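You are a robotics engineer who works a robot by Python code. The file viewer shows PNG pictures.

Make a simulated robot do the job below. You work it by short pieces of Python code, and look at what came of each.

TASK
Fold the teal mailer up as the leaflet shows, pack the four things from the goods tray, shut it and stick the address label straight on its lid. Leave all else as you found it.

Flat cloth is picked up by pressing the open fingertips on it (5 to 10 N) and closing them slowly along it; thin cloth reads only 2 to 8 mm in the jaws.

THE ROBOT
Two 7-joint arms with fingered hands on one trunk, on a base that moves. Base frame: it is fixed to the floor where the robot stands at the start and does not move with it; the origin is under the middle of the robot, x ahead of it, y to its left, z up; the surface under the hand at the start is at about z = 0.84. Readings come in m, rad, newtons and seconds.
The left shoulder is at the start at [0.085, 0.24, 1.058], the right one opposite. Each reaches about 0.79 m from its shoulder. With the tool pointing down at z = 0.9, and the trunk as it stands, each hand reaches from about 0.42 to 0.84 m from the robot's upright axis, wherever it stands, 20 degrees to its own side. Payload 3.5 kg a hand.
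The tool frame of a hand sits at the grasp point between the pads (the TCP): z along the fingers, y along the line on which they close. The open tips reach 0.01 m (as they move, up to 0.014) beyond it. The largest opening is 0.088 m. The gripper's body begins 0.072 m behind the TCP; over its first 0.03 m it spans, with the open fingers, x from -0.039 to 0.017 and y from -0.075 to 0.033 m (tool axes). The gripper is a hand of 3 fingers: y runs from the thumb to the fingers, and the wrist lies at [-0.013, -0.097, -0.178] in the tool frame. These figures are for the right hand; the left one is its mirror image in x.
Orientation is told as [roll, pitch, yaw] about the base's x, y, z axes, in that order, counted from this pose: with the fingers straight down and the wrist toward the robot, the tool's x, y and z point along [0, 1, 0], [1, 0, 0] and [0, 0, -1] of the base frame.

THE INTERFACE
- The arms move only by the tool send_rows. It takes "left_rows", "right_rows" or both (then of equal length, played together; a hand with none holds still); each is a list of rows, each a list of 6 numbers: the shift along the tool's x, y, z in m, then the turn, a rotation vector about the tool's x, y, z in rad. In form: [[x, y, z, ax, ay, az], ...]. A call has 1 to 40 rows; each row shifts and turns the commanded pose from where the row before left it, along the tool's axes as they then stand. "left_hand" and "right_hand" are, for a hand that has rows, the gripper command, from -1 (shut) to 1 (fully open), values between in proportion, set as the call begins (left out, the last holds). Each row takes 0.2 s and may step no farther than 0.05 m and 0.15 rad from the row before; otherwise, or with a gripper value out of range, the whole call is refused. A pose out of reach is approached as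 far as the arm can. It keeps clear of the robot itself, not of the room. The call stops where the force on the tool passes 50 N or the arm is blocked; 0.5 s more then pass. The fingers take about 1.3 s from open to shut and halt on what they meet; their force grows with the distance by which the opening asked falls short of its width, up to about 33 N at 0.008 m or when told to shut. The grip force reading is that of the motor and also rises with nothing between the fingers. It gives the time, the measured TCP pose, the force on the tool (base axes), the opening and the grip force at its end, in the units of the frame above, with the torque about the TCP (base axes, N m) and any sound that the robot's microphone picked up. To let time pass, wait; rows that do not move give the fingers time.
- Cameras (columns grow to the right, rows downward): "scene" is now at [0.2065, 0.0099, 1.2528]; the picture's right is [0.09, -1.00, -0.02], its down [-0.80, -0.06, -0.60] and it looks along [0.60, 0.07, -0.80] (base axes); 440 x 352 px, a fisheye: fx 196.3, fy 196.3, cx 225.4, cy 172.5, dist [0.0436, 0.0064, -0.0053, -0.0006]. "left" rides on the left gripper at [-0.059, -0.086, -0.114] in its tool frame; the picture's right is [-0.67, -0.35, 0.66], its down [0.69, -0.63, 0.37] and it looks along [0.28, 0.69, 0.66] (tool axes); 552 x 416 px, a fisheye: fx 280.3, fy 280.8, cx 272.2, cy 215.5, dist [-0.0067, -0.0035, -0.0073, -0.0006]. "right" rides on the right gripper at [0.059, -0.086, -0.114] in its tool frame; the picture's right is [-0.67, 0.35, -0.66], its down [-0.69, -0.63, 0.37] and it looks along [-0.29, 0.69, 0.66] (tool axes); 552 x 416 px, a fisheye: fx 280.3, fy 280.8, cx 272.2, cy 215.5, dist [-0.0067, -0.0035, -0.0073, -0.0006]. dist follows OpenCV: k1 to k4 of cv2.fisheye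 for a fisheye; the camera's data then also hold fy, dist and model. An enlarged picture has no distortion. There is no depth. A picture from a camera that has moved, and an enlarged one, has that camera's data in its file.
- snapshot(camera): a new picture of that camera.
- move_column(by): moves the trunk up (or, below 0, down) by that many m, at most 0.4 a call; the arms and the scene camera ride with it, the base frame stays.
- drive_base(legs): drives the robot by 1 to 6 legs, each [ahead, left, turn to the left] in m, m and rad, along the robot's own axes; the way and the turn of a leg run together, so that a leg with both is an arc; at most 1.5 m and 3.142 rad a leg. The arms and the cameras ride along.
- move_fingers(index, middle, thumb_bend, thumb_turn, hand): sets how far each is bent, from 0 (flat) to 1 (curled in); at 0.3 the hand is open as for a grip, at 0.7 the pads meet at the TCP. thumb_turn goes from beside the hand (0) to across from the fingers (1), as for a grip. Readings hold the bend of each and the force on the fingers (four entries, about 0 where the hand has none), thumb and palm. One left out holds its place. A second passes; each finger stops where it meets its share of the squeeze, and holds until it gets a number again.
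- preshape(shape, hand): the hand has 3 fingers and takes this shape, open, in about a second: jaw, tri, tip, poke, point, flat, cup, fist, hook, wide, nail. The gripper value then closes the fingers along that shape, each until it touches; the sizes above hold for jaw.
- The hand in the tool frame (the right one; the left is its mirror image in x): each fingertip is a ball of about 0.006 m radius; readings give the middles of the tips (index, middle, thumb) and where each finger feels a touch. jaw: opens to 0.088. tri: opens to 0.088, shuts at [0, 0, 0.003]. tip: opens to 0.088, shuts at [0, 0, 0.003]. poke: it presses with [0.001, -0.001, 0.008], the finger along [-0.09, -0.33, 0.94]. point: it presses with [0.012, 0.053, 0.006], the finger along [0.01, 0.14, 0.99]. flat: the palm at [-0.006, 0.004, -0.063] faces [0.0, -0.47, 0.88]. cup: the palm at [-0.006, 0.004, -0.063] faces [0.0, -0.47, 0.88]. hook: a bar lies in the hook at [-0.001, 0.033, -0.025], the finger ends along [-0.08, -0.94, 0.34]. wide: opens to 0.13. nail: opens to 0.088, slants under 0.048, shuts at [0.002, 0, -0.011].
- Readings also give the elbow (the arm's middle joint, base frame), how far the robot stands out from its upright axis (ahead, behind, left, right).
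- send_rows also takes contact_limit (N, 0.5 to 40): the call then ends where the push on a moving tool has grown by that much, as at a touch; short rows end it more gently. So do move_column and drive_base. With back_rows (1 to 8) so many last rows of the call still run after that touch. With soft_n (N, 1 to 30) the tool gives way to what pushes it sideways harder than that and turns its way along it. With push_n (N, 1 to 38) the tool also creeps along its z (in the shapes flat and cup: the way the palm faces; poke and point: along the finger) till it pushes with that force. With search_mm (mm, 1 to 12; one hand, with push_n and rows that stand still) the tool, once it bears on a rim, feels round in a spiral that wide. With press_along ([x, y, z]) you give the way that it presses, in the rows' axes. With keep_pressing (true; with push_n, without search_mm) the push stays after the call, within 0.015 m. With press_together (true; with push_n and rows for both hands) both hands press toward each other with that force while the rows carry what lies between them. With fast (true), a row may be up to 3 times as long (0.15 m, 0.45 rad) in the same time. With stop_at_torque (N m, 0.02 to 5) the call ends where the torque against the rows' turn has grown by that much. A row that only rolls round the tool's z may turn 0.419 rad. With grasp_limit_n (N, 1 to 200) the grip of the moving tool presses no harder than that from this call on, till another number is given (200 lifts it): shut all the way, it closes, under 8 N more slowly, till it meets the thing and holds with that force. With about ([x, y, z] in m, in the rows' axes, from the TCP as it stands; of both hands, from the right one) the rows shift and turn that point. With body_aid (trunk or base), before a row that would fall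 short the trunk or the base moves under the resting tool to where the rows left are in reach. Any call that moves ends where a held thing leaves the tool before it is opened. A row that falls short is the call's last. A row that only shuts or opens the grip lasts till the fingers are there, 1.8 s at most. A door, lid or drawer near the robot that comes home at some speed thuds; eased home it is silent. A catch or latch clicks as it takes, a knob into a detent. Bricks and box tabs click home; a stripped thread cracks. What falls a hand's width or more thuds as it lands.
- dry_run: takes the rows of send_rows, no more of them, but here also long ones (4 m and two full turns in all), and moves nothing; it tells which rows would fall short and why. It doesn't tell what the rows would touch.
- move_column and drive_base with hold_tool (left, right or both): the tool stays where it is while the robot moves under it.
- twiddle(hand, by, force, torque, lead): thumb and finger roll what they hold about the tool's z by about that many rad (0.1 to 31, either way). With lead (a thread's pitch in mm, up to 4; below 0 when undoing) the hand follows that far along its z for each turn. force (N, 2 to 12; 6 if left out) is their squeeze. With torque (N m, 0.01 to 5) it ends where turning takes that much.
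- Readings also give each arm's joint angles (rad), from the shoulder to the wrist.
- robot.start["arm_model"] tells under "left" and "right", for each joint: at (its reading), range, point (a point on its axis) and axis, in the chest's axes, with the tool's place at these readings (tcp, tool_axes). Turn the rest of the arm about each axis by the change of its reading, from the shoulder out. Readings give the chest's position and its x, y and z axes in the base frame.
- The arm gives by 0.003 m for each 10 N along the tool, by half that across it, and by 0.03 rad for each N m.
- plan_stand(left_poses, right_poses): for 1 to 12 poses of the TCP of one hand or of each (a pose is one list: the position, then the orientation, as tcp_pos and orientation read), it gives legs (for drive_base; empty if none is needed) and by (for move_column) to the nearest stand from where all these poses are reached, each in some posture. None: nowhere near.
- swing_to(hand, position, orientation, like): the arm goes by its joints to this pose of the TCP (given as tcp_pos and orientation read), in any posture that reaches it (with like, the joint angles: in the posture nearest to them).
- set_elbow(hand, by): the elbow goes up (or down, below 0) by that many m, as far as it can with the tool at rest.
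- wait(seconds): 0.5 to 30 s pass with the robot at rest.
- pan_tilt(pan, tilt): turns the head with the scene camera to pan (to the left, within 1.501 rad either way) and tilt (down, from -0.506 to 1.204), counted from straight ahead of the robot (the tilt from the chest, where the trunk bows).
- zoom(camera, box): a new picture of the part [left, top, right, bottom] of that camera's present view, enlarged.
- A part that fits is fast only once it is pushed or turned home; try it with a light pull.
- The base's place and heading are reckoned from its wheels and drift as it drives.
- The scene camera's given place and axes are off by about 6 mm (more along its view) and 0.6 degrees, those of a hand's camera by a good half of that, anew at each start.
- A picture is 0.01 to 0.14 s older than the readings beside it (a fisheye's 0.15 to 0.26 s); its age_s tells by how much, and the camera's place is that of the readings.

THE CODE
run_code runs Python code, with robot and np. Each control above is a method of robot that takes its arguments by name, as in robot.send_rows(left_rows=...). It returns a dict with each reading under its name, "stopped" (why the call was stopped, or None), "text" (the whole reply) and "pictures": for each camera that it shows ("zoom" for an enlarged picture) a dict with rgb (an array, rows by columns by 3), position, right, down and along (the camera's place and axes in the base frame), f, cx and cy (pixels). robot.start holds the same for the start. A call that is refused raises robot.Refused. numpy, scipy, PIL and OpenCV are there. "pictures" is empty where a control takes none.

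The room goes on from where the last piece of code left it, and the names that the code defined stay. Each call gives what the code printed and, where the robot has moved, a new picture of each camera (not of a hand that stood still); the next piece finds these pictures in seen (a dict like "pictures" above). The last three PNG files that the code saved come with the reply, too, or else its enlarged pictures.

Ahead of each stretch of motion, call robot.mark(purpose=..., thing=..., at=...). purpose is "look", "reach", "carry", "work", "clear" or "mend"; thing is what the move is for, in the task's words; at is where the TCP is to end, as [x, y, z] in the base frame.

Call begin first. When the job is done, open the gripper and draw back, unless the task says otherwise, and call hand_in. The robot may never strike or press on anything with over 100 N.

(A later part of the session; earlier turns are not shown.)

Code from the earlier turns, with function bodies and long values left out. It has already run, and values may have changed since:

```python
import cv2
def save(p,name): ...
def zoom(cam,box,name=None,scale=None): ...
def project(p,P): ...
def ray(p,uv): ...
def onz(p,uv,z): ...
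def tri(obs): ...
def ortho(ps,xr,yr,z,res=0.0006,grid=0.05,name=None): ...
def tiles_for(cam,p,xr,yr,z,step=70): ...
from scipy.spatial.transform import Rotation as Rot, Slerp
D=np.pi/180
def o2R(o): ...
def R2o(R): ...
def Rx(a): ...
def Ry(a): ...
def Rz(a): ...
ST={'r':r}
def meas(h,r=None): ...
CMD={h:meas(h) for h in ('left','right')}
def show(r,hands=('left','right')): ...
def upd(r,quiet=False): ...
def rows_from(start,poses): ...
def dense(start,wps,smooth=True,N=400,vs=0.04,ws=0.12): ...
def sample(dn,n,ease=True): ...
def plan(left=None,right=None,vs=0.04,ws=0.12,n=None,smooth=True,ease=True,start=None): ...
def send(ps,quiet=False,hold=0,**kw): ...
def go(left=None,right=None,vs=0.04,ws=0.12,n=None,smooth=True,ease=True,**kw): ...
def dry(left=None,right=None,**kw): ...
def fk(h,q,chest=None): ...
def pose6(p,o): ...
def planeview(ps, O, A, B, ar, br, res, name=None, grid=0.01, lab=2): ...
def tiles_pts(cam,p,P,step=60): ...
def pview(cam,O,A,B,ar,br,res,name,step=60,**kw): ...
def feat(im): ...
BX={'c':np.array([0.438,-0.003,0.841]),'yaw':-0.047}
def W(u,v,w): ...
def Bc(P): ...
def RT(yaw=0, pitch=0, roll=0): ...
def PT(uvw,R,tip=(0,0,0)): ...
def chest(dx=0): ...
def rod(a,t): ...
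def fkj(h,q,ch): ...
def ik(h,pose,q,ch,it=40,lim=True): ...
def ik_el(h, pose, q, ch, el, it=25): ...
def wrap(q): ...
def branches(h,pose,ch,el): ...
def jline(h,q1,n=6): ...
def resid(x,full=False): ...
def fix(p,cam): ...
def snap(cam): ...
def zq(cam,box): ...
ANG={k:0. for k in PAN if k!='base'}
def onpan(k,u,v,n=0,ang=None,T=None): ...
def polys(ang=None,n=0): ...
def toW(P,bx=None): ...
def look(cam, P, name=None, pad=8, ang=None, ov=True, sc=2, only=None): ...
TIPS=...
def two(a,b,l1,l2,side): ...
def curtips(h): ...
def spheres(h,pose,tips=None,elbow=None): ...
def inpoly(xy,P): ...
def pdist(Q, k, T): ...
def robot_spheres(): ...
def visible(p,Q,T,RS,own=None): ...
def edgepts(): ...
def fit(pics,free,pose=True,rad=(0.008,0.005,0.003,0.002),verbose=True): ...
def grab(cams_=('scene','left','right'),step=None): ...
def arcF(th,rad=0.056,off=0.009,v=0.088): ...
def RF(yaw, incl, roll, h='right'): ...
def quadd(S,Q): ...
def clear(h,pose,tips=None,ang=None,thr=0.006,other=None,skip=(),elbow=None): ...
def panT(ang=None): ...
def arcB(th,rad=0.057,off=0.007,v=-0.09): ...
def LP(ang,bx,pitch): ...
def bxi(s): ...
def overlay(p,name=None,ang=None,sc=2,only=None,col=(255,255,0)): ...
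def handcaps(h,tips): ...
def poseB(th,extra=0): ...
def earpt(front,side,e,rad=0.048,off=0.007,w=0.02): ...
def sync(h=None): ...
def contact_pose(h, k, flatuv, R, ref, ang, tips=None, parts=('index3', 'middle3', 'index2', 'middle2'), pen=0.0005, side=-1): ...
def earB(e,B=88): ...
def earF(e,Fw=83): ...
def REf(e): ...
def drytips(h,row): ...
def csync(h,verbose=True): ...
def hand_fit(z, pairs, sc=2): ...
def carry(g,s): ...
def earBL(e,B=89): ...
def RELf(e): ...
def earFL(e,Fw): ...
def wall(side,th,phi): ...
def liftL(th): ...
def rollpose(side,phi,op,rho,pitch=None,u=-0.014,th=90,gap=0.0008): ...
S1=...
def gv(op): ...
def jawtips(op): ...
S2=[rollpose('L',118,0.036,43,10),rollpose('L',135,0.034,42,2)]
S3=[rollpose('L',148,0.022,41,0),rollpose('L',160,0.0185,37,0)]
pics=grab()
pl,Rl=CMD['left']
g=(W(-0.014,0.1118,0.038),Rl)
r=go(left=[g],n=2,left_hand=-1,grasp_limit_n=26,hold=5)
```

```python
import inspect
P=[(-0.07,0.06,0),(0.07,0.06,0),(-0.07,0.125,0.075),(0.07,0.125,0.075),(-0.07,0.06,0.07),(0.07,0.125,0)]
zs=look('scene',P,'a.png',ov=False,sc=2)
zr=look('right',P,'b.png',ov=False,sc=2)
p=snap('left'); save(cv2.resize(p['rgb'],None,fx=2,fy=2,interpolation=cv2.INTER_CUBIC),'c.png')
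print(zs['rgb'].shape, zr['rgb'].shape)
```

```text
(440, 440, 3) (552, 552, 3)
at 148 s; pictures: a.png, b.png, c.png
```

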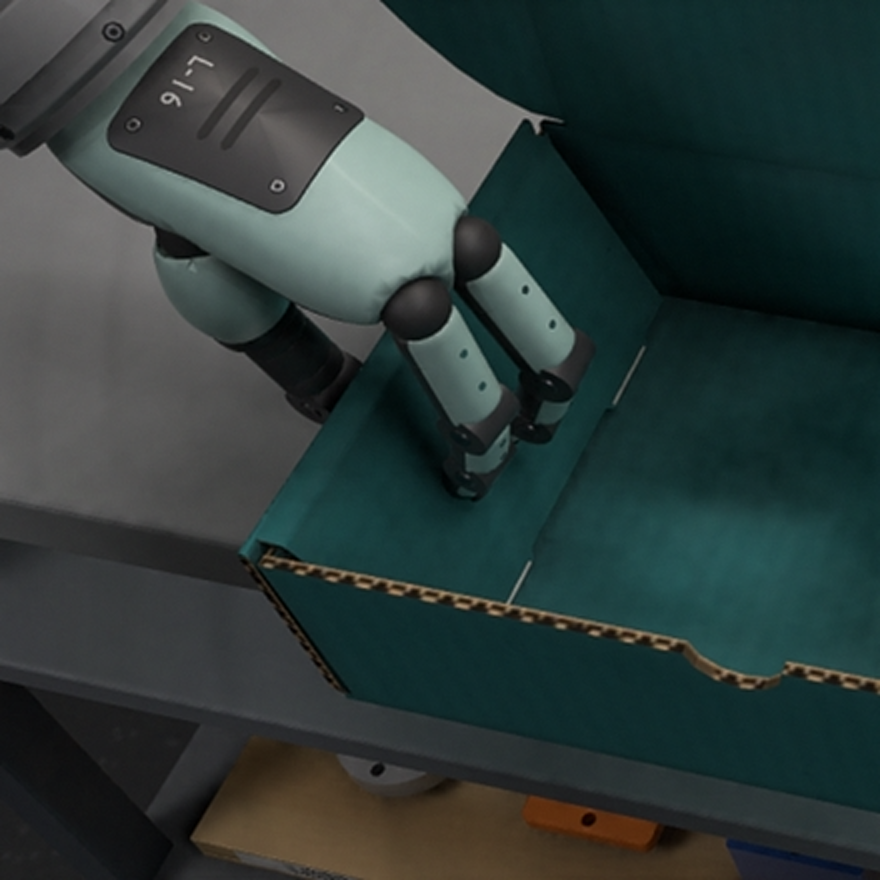

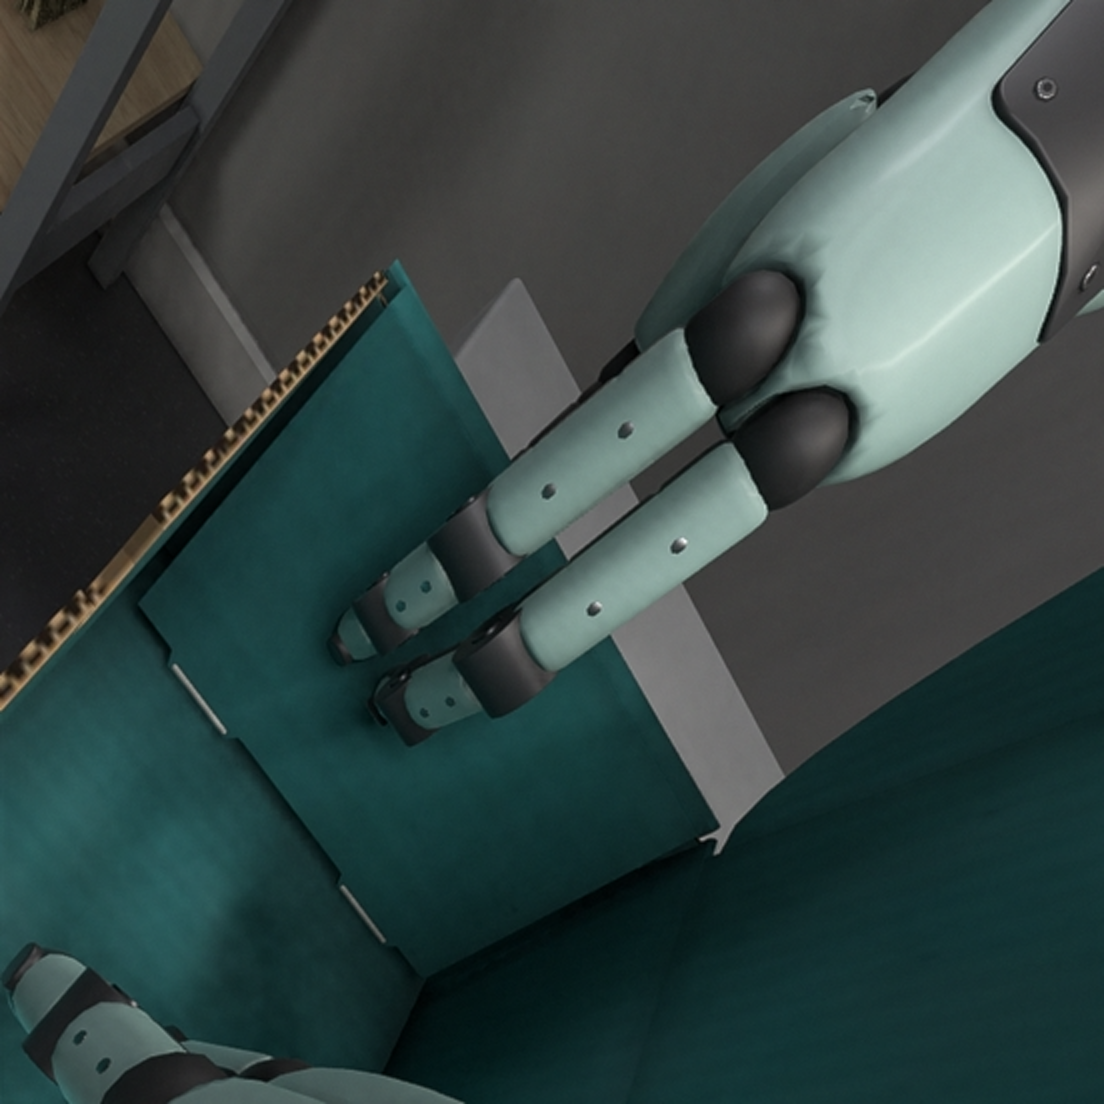

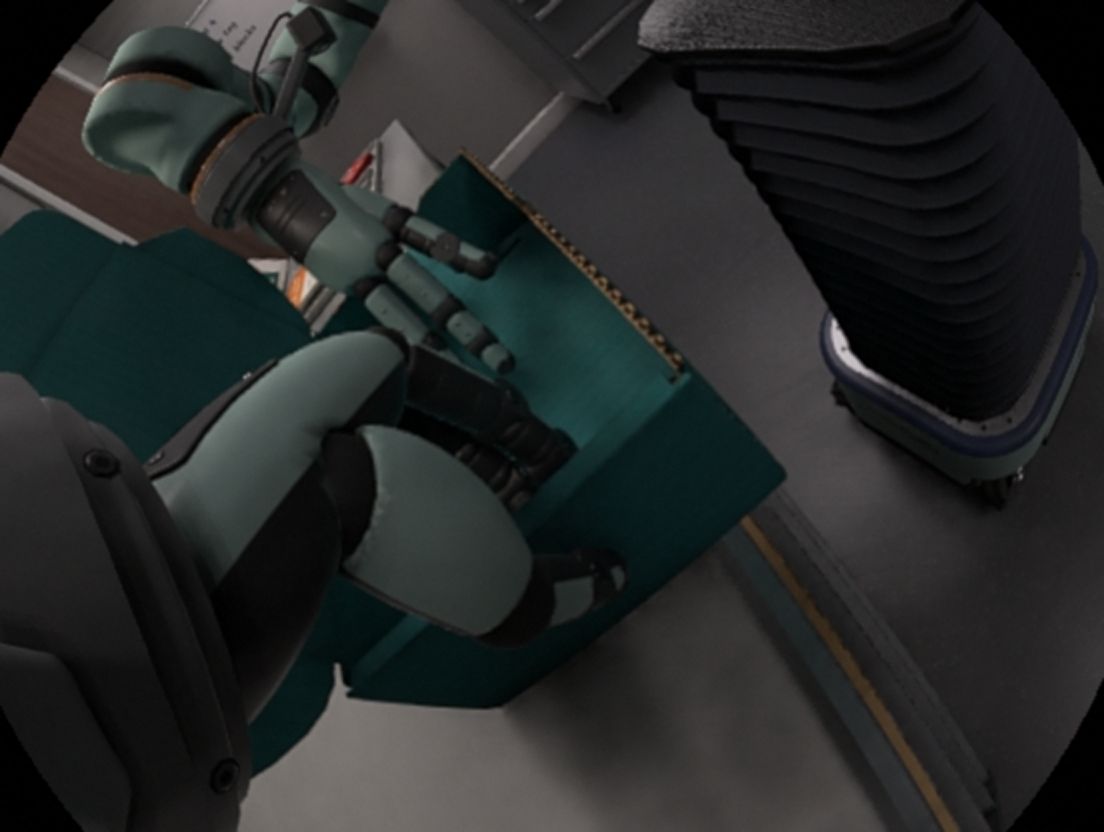

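```python
z1=look('right',[(-0.07,0.085,0),(-0.015,0.085,0),(-0.07,0.115,0.015),(-0.015,0.115,0.015)],'a.png',ov=False,sc=2,pad=4)
z2=look('right',[(0.07,0.085,0),(0.015,0.085,0),(0.07,0.115,0.015),(0.015,0.115,0.015)],'b.png',ov=False,sc=2,pad=4)
overlay(zr,'c.png',None,2,None)
```

```text
at 148 s; pictures: a.png, b.png, c.png
```

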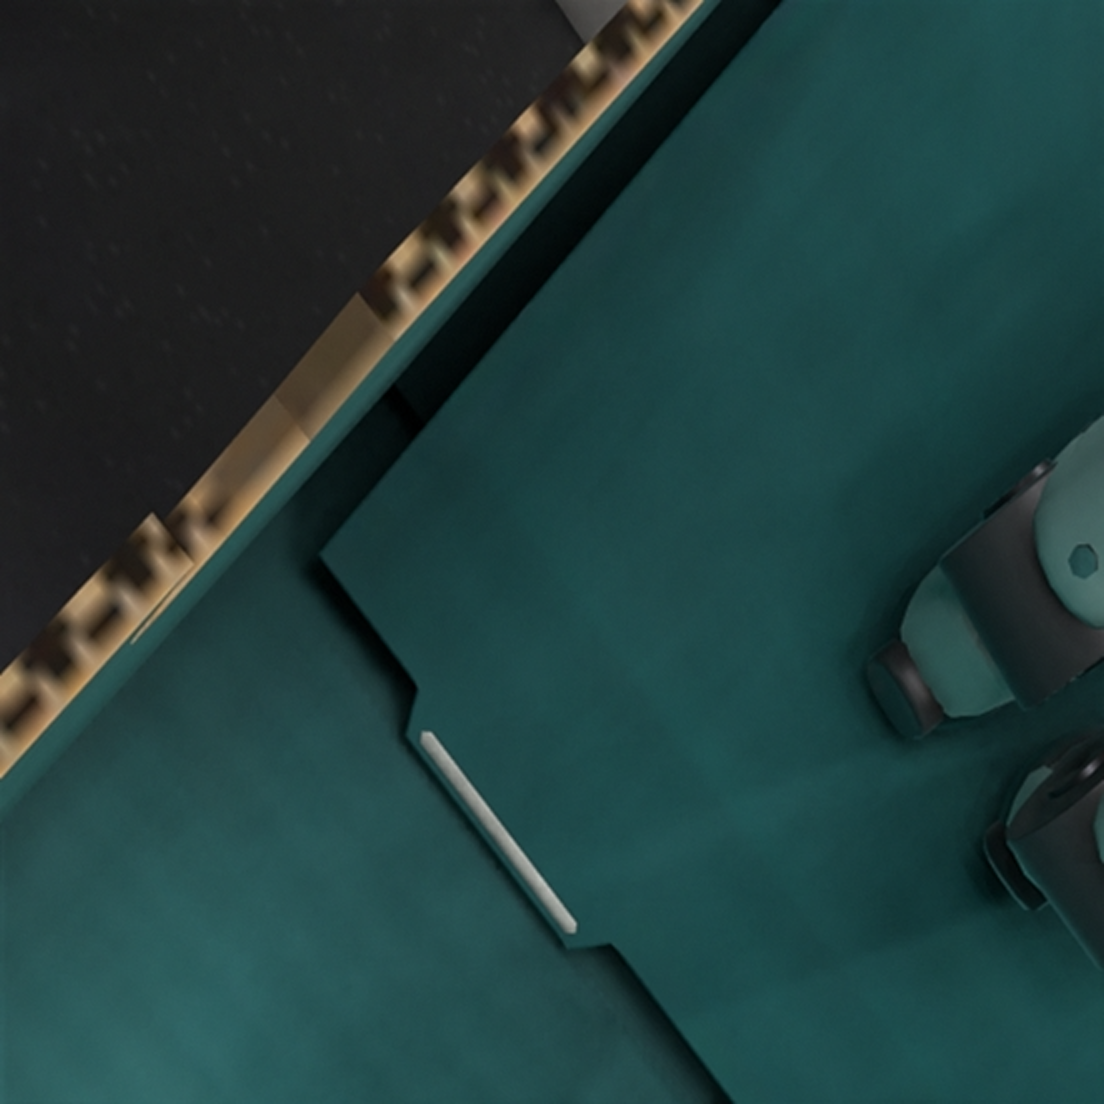

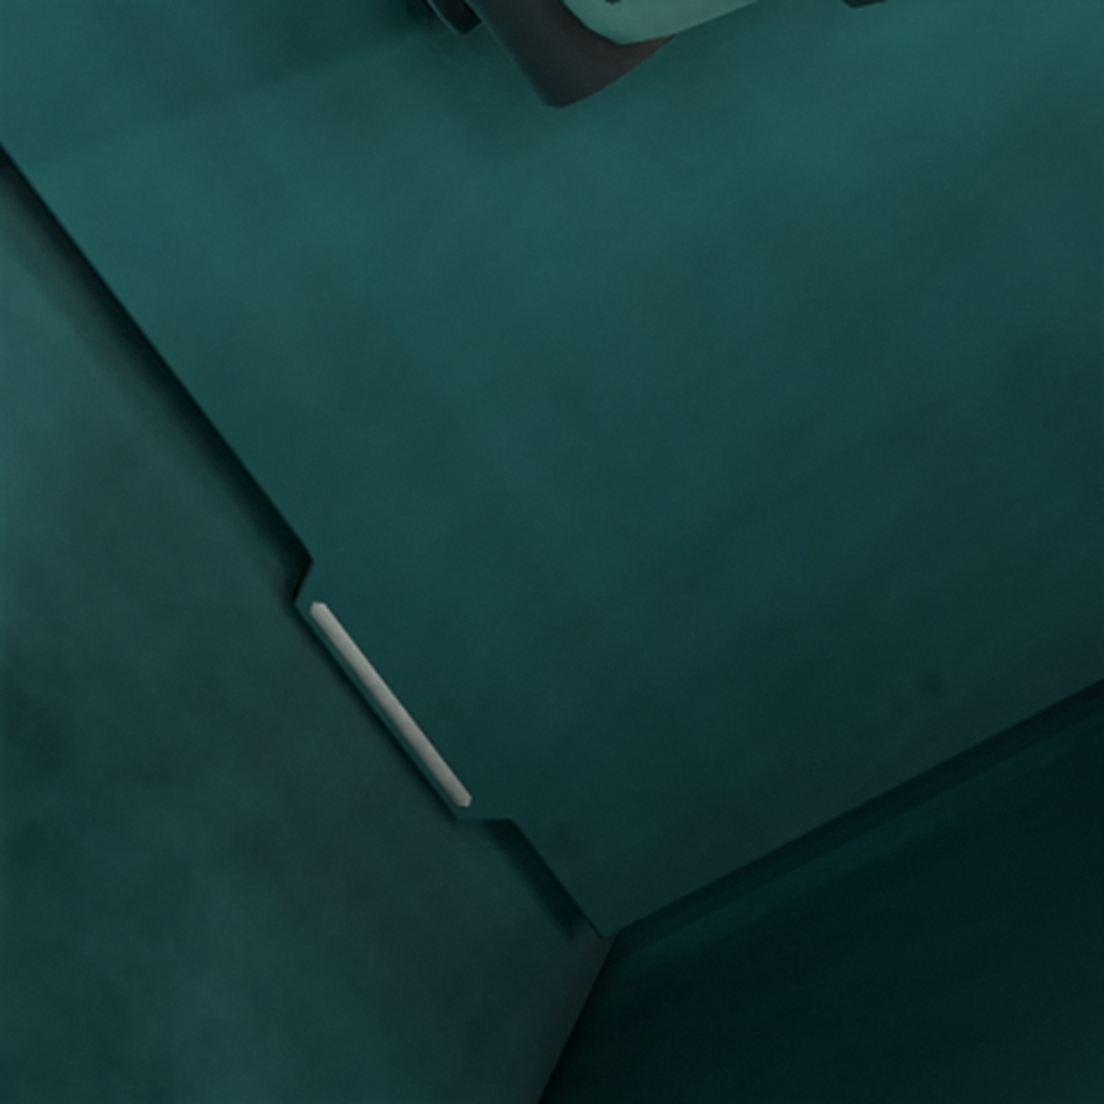

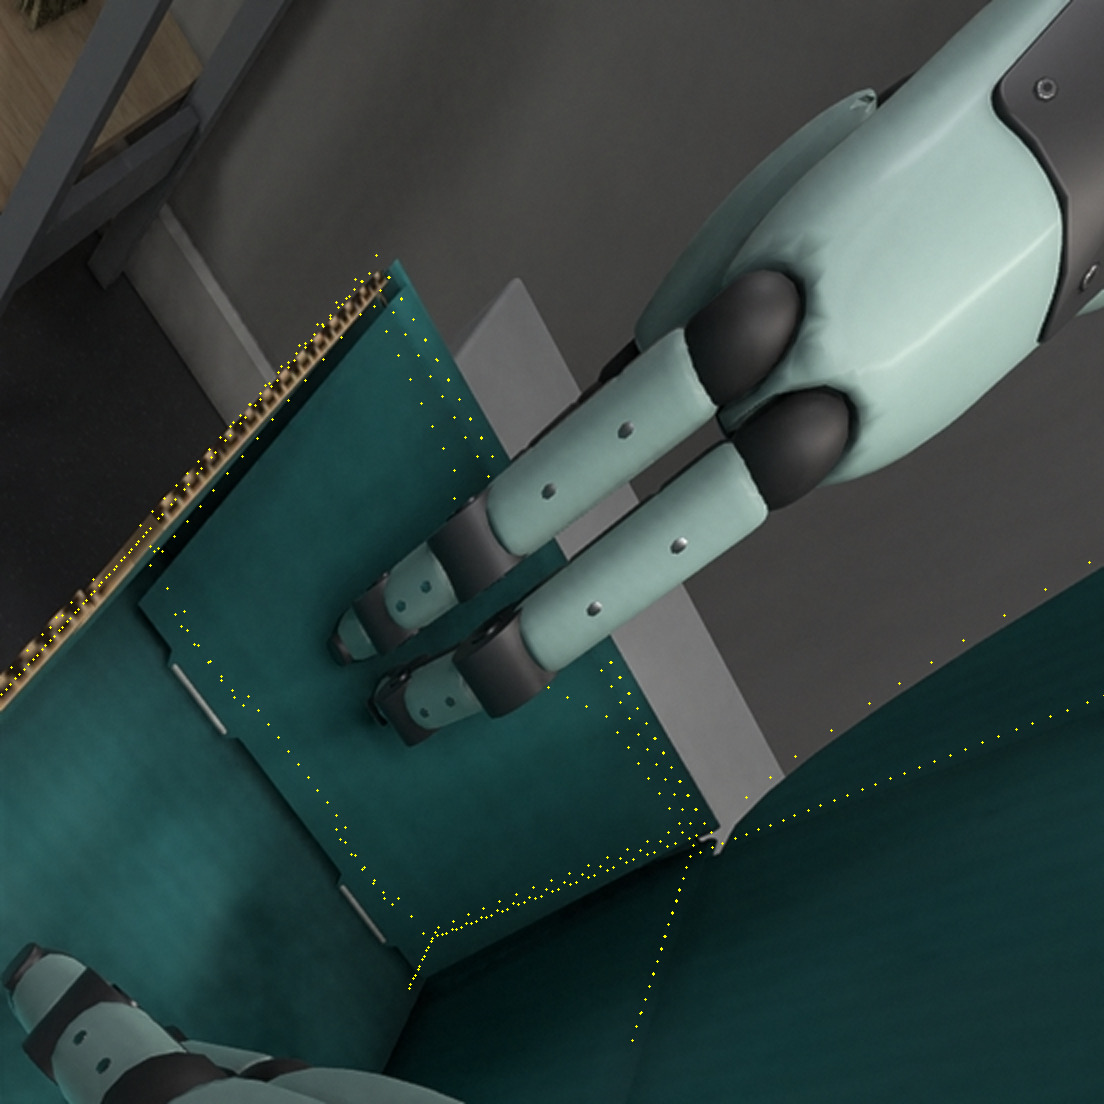

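```python
Pc=[(-0.07,0.095,0.05),(-0.06,0.12,0.075),(-0.075,0.12,0.05),(-0.05,0.095,0.07)]
za=look('scene',Pc,'a.png',ov=False,sc=2,pad=3)
zb=look('right',Pc,'b.png',ov=False,sc=2,pad=3)
zc=look('left',Pc,'c.png',ov=False,sc=2,pad=3)
```

```text
at 148 s; pictures: a.png, b.png, c.png
```

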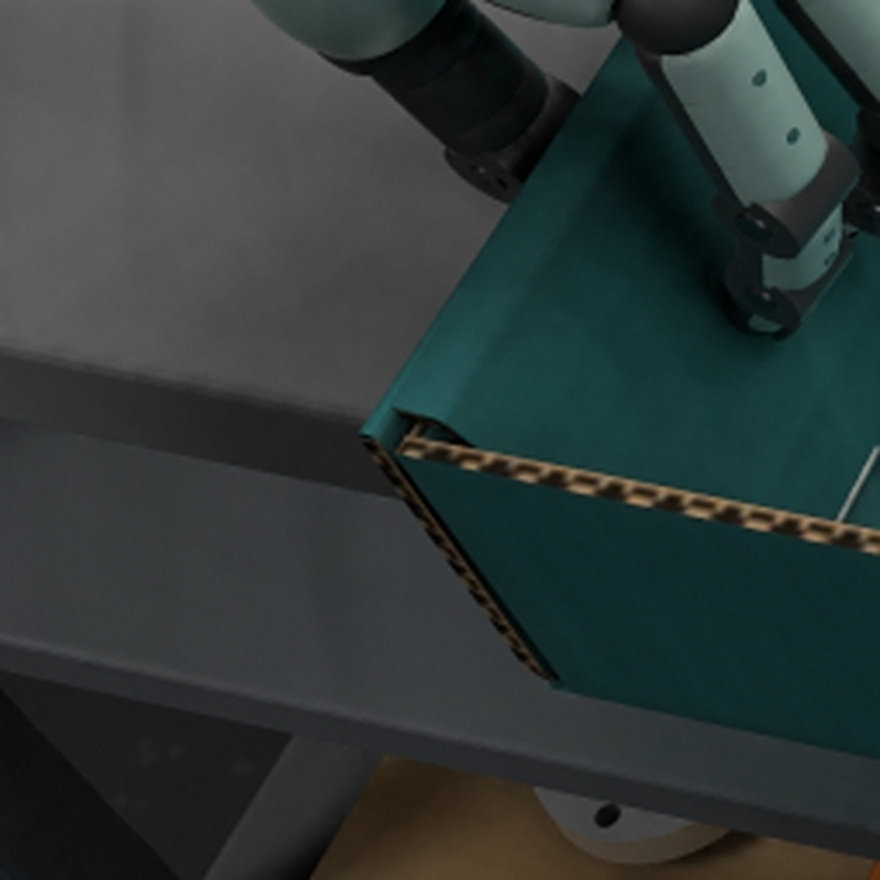

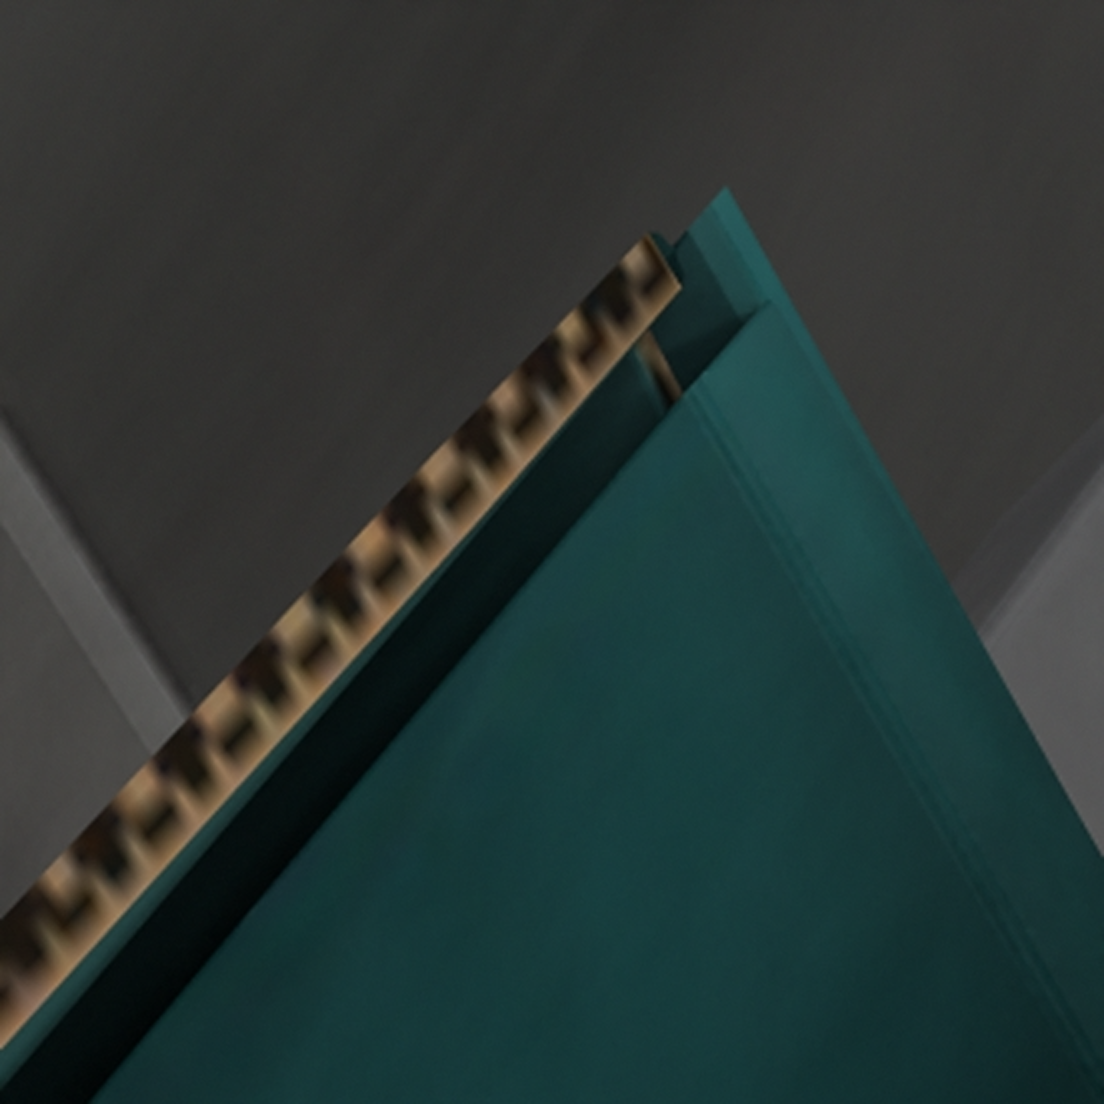

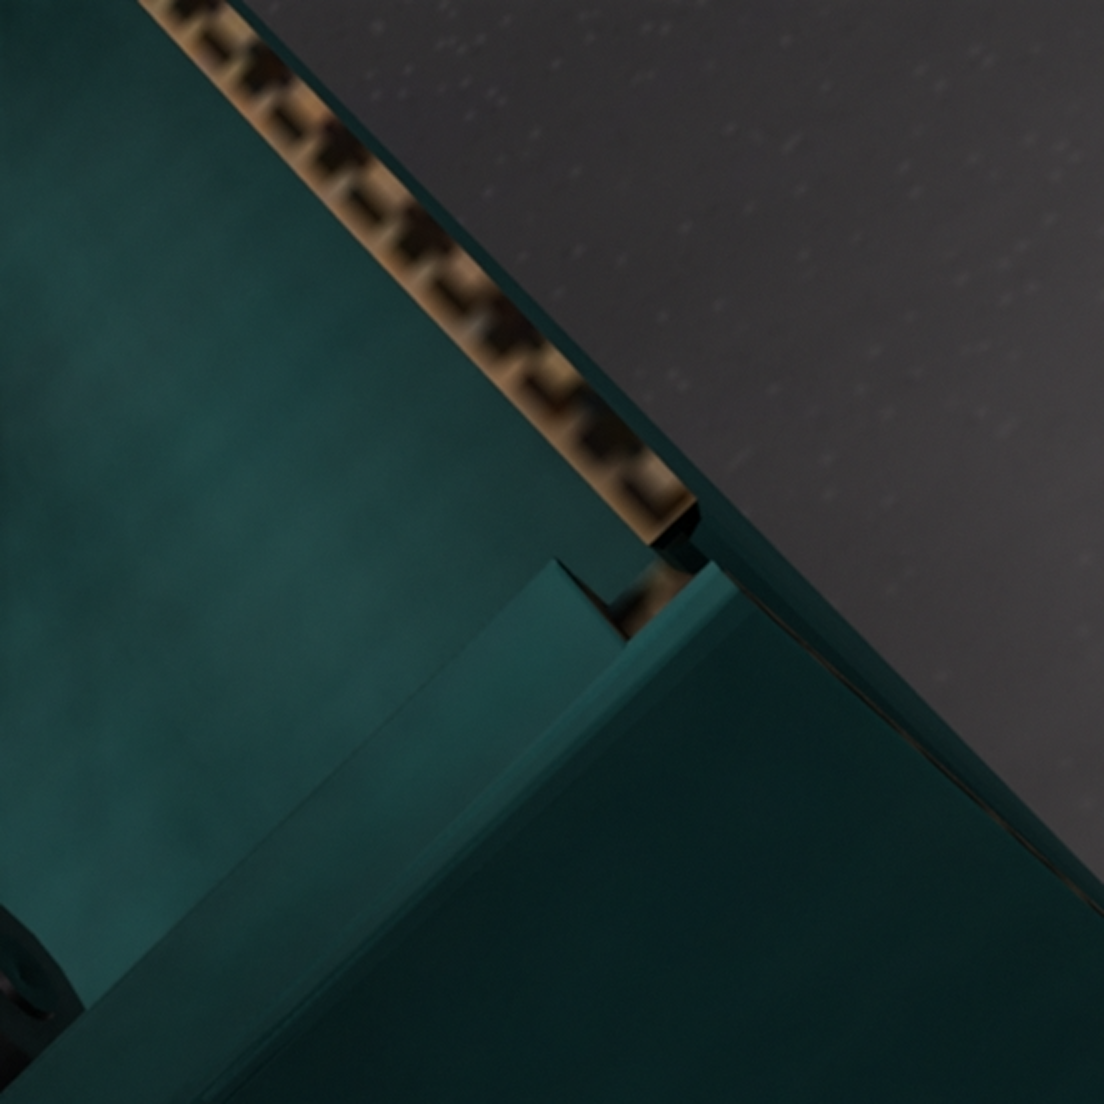

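```python
s=robot.snapshot(camera='left'); print(s['text'])
```

```text
taken
at 148 s; pictures: none, as the robot has not moved
```

```python
r=ST['r']; print(r['text'])
g=meas('left'); tips=np.array(r['left_fingertips'])
print(Bc(g[0]+tips@g[1].T)*1000)
print(CMD['left'][0]-g[0])
```

```text
t: 147.8
left_tcp_pos: [0.3737, 0.1953, 0.8822]
left_orientation: [-0.001, -0.009, -1.771]
left_force: [-5.1, -6.5, 3.3]
left_mean force: [-4.61, -6.19, 3.83]
left_ft_torque: [-0.17, 0.01, -0.09]
left_opening: 0.0164
left_grip_force: 26.1
left_shape: jaw
left_bend: [0.64, 0.63, 0.62, 1.0]
left_finger forces: [18.0, 10.6, 0.1, 0.1, 20.6, 0.1]
left_fingertips: [[-0.0046, 0.0129, 0.0031], [0.0104, 0.0139, 0.0026], [0.0003, -0.012, 0.0014]]
left_touch: [[-0.0041, 0.0115, 0.004], [0.012, 0.0115, 0.0066], [-0.0003, -0.0091, 0.0012]]
left_joint angles: [1.058, 1.105, -0.583, 1.77, 2.44, -1.751, -0.435]
left_elbow: [0.1847, 0.4604, 0.9941]
right_tcp_pos: [0.3431, -0.0105, 0.8621]
right_orientation: [-0.011, 0.362, 1.287]
right_force: [2.3, 3.1, 16.8]
right_mean force: [1.04, 1.96, 17.36]
right_still pressing with: 18
right_ft_torque: [1.42, -0.58, -0.03]
right_opening: 0.0
right_grip_force: 0.0
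right_shape: flat
right_bend: [0.0, 0.0, 0.32, 0.0]
right_finger forces: [0.0, 16.3, 0.0, 0.0, 0.0, 0.1]
right_fingertips: [[0.009, 0.0809, -0.0208], [-0.0092, 0.0881, -0.0174], [0.0339, 0.0477, -0.0402]]
right_touch: [-, [-0.0094, 0.0916, -0.0133], -]
right_joint angles: [1.424, 0.62, -0.958, 1.848, 1.909, -1.878, 0.738]
right_elbow: [0.2757, -0.3123, 0.9991]
left joints allow a turn about the tool's z of: [0.698, -2.443]
trunk travel left (down, up): [-0.151, 0.304]
robot x, y, heading: [-0.1091, -0.0019, 0.003]
stands out: [0.57, 0.238, 0.536, 0.374]
chest position: [-0.0664, -0.0002, 1.0688]
chest axes: [[0.9706, 0.0017, -0.2407], [-0.0017, 1.0, 0.0003], [0.2408, 0.0001, 0.9706]]
head pan, tilt: [-0.002, 0.548]
[[-18.6406  96.37    37.6208]
 [ -3.6386  95.3975  38.1148]
 [-13.7773 121.2918  39.0918]]
[ 0.0006  0.0024 -0.0026]
at 148 s; pictures: none, as the robot has not moved
```

```python
csync('left')
c=CMD['left']; pv=c[0]+c[1]@np.array([-0.0003,-0.0091,0.0012])
ax=Rz(BX['yaw'])@np.array([1.,0,0])
def tilt(a,dz=0,dv=0):
    Q=Rot.from_rotvec(-ax*a*D).as_matrix(); return (pv+Q@(c[0]-pv)+Rz(BX['yaw'])@np.array([0,dv,dz]),Q@c[1])
g=tilt(14,0.001,-0.001); print(Bc(g[0]+tips@g[1].T)*1000, R2o(g[1])/D)
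dry(left=[g],n=6)
robot.mark(purpose='work',thing='left inner wall of the mailer',at=g[0].tolist())
r=go(left=[g],n=6,hold=2)
```

```text
left cmd shift [ 0.0001  0.0005 -0.0006] rot [-0.0005  0.0001 -0.0003] vs measured [ 0.0006  0.0029 -0.0032]
[[-18.6237  98.5999  40.712 ]
 [ -3.623   97.7612  41.4352]
 [-13.7423 123.1758  36.3405]] [  -0.0145  -13.9906 -101.5146]
dry: every row is in reach
left fingertips at the last pose, as now bent (base frame): [[0.367, 0.185, 0.882], [0.381, 0.182, 0.883], [0.376, 0.209, 0.878]]
t 149.7 stopped None
  left p [0.3741 0.1995 0.8808] o [   0.   -13.9 -101.4] F [0.3, 1.1, -0.4] T [0.02, -0.01, 0.07] op 0.0092 gf 26.1 ff [14.7, 5.3, 0.0, 0.1, 20.8, 0.0] q [ 0.94  1.08 -0.47  1.69  2.58 -1.71 -0.6 ]
  >> left_touch: [[-0.006, 0.0057, 0.0023], [0.0079, 0.0052, 0.0009], [-0.0004, -0.0056, 0.0022]]
  >> right_touch: [-, [-0.0069, 0.0921, -0.0138], -]
  >> left joints allow a turn about the tool's z of: [0.524, -2.618]
  off left [-0.0001  0.0017 -0.0014] 0.004
at 150 s; pictures: scene, left
```

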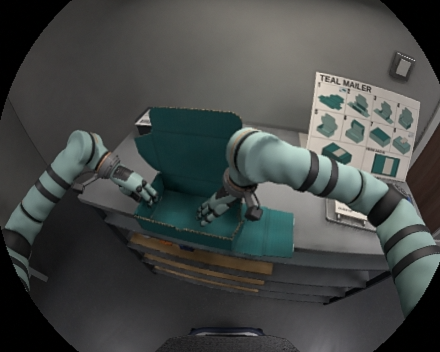

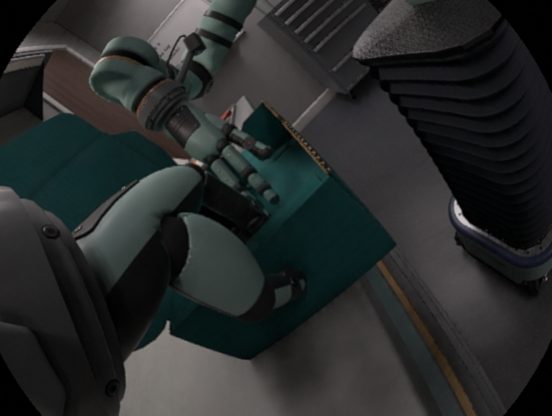

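```python
print(r['text'])
g=meas('left'); tips=np.array(r['left_fingertips']); print(Bc(g[0]+tips@g[1].T)*1000)
z1=look('right',[(-0.07,0.085,0),(-0.015,0.085,0),(-0.07,0.115,0.015),(-0.015,0.115,0.015)],'a.png',ov=False,sc=2,pad=4)
z2=look('right',[(0.07,0.085,0),(0.015,0.085,0),(0.07,0.115,0.015),(0.015,0.115,0.015)],'b.png',ov=False,sc=2,pad=4)
zs=look('scene',P,'c.png',ov=False,sc=2)
```

```text
t: 149.7
left_tcp_pos: [0.3741, 0.1995, 0.8808]
left_orientation: [0.0, -0.242, -1.769]
left_force: [0.3, 1.1, -0.4]
left_mean force: [-0.94, 1.35, 0.26]
left_ft_torque: [0.02, -0.01, 0.07]
left_opening: 0.0092
left_grip_force: 26.1
left_shape: jaw
left_bend: [0.7, 0.69, 0.65, 1.0]
left_finger forces: [14.7, 5.3, 0.0, 0.1, 20.8, 0.0]
left_fingertips: [[-0.0059, 0.0075, 0.0019], [0.0084, 0.0088, 0.0018], [0.0001, -0.0079, 0.0017]]
left_touch: [[-0.006, 0.0057, 0.0023], [0.0079, 0.0052, 0.0009], [-0.0004, -0.0056, 0.0022]]
left_joint angles: [0.937, 1.084, -0.473, 1.688, 2.585, -1.71, -0.6]
left_elbow: [0.1639, 0.4626, 0.9743]
right_tcp_pos: [0.3426, -0.0098, 0.8632]
right_orientation: [-0.012, 0.359, 1.285]
right_force: [0.8, 1.9, 19.2]
right_mean force: [0.66, 0.67, 19.08]
right_still pressing with: 18
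right_ft_torque: [1.62, -0.67, -0.04]
right_opening: 0.0
right_grip_force: 0.1
right_shape: flat
right_bend: [0.0, 0.01, 0.32, 0.0]
right_finger forces: [0.0, 18.9, 0.0, 0.0, 0.1, 0.1]
right_fingertips: [[0.009, 0.0809, -0.0208], [-0.009, 0.0893, -0.0157], [0.0339, 0.0477, -0.0402]]
right_touch: [-, [-0.0069, 0.0921, -0.0138], -]
right_joint angles: [1.422, 0.623, -0.955, 1.854, 1.908, -1.874, 0.737]
right_elbow: [0.2771, -0.3125, 0.9946]
left joints allow a turn about the tool's z of: [0.524, -2.618]
trunk travel left (down, up): [-0.151, 0.304]
robot x, y, heading: [-0.109, -0.0018, 0.003]
stands out: [0.583, 0.238, 0.543, 0.374]
chest position: [-0.0647, 0.0013, 1.0683]
chest axes: [[0.9702, 0.0014, -0.2421], [-0.0017, 1.0, -0.0011], [0.2421, 0.0015, 0.9702]]
head pan, tilt: [-0.002, 0.548]
[[-20.3797 105.7418  39.1527]
 [ -6.0754 104.5542  39.5613]
 [-14.4328 120.7621  35.6563]]
at 150 s; pictures: a.png, b.png, c.png
```

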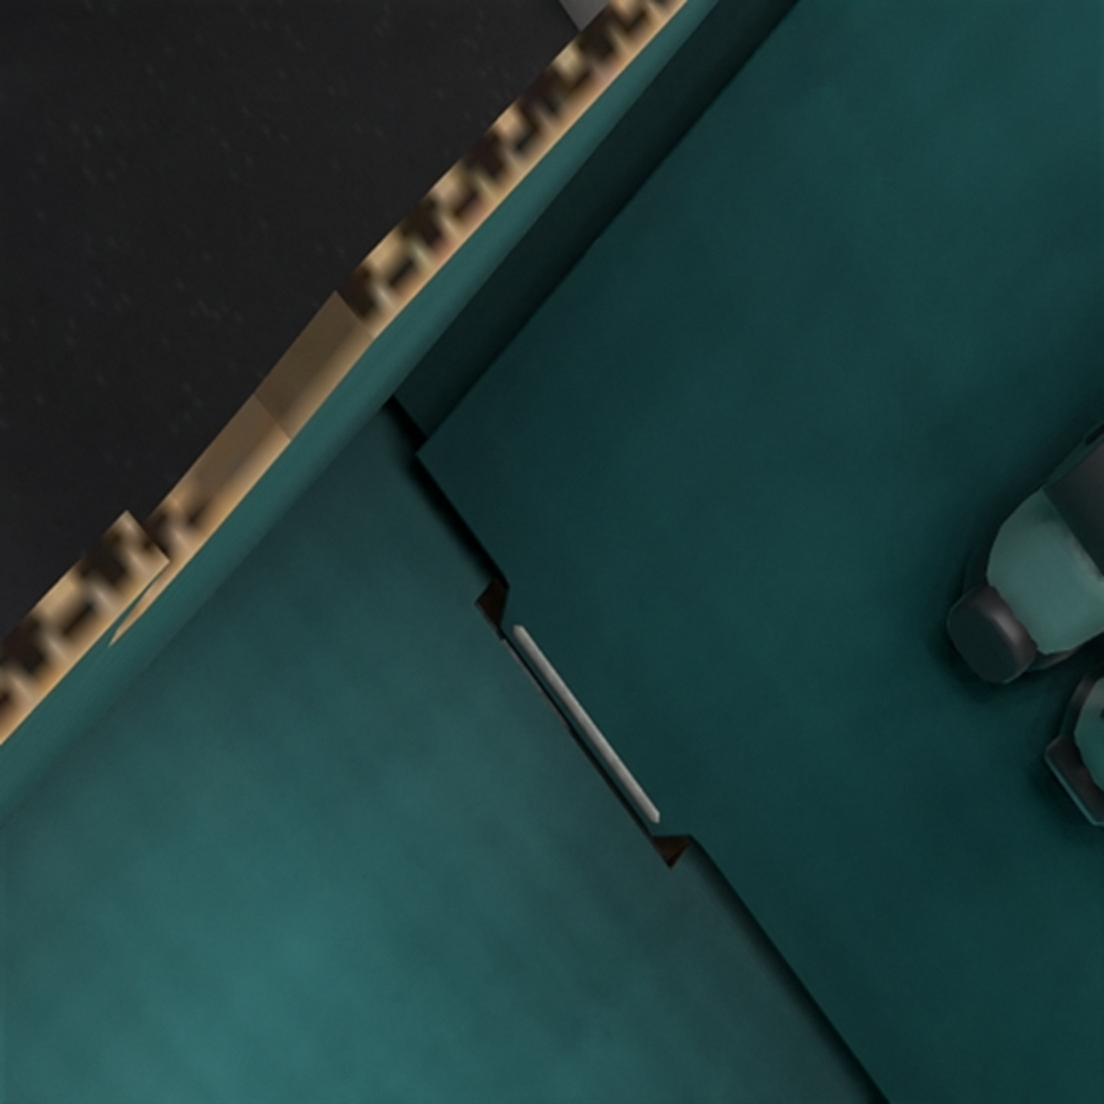

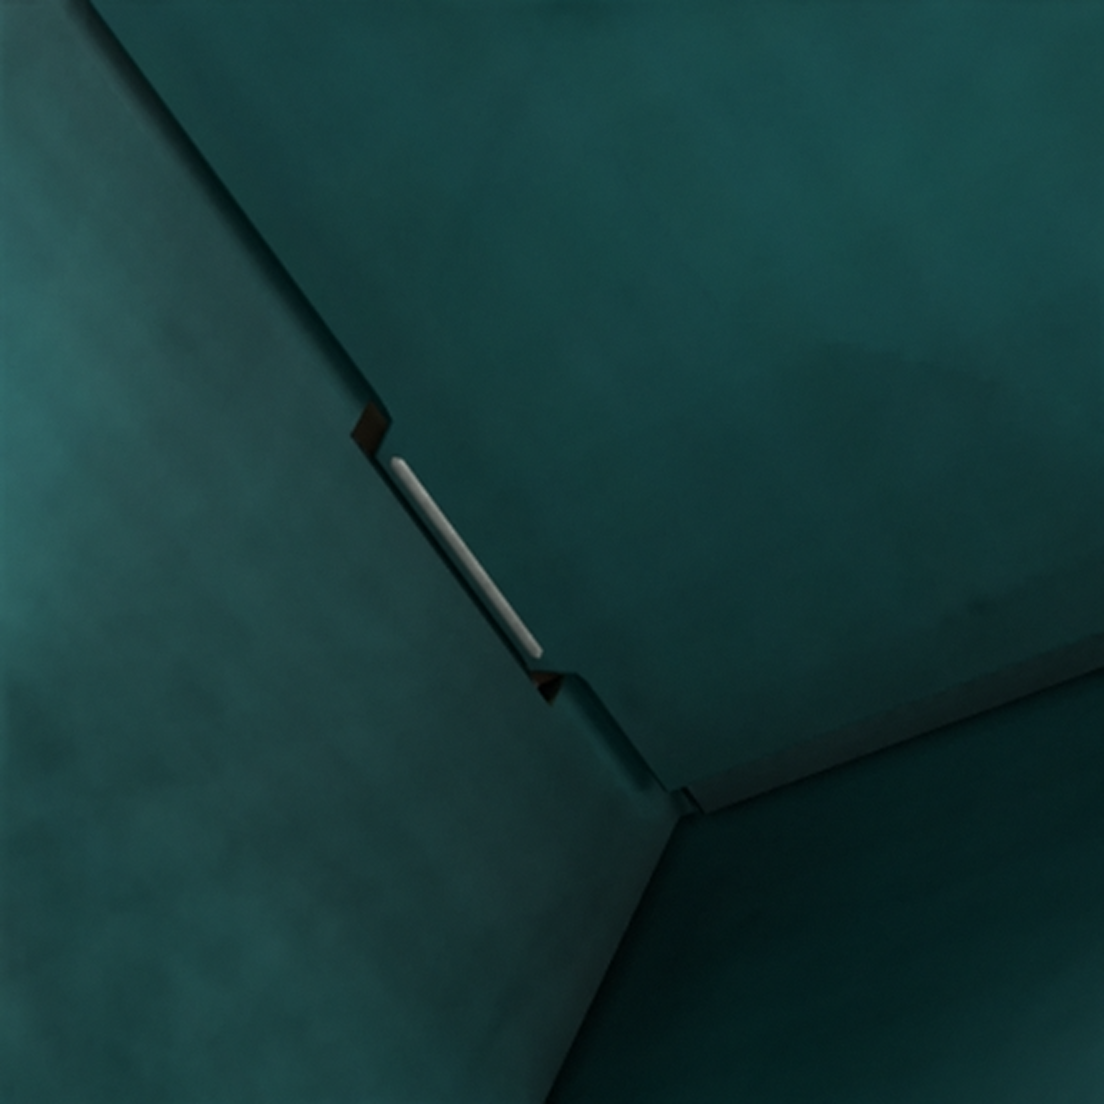

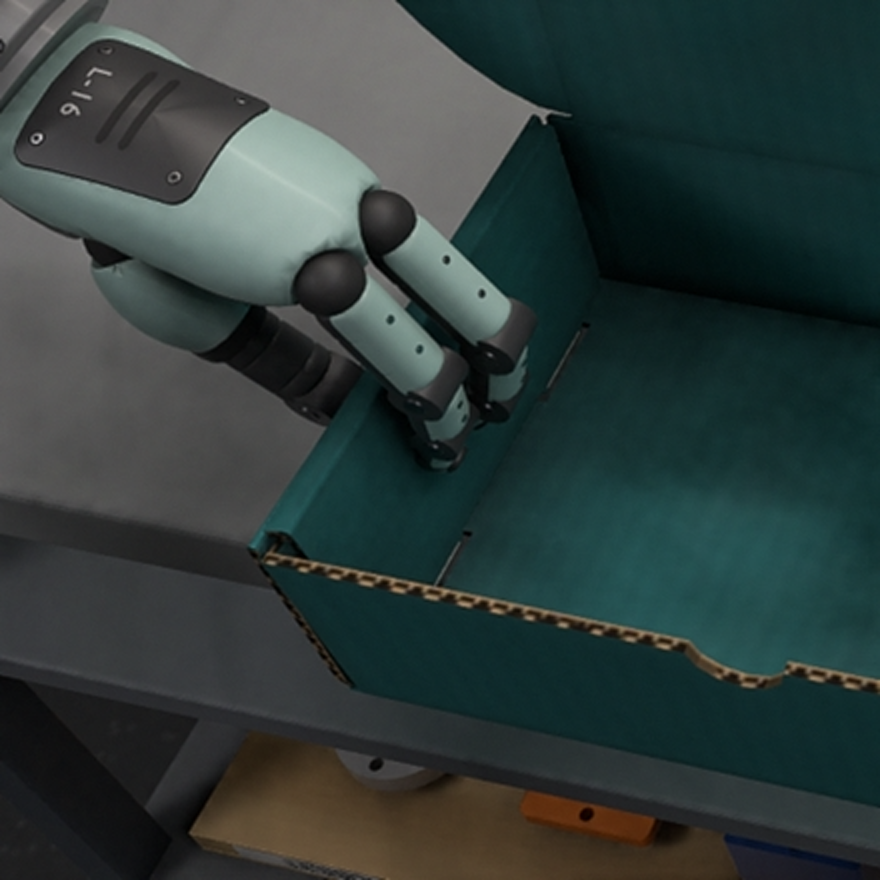

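```python
c=CMD['left']; pv=c[0]+c[1]@np.array([-0.0004,-0.0056,0.0022])
g=tilt(-14,-0.004,0.0)
robot.mark(purpose='work',thing='left inner wall of the mailer',at=g[0].tolist())
r=go(left=[g],n=5,hold=1)
g=meas('left'); tips=np.array(r['left_fingertips']); print(Bc(g[0]+tips@g[1].T)*1000)
z1=look('right',[(-0.07,0.085,0),(-0.015,0.085,0),(-0.07,0.115,0.015),(-0.015,0.115,0.015)],'a.png',ov=False,sc=2,pad=4)
zs=look('scene',P,'c.png',ov=False,sc=2)
```

```text
t 151.0 stopped None
  left p [0.3746 0.1974 0.8798] o [   0.1    0.  -101. ] F [-0.5, 1.3, 10.3] T [-0.01, 0.0, 0.02] op 0.0092 gf 26.0 ff [15.3, 5.7, 0.0, 0.0, 22.2, 0.0] q [ 1.06  1.11 -0.59  1.77  2.43 -1.75 -0.43]
  >> left_touch: [[-0.0043, 0.0046, 0.0022], [0.0079, 0.0035, 0.0009], [0.0014, -0.0051, 0.0008]]
  >> right_touch: [-, [-0.0087, 0.0924, -0.0147], -]
  >> left joints allow a turn about the tool's z of: [0.698, -2.443]
  >> heard: click, click
  off left [0.0005 0.0003 0.0029] 0.009
[[-17.4219 104.1053  36.2922]
 [ -5.4201 103.7198  37.5162]
 [-12.9767 120.1485  37.3014]]
at 151 s; pictures: scene, left, a.png, c.png
```

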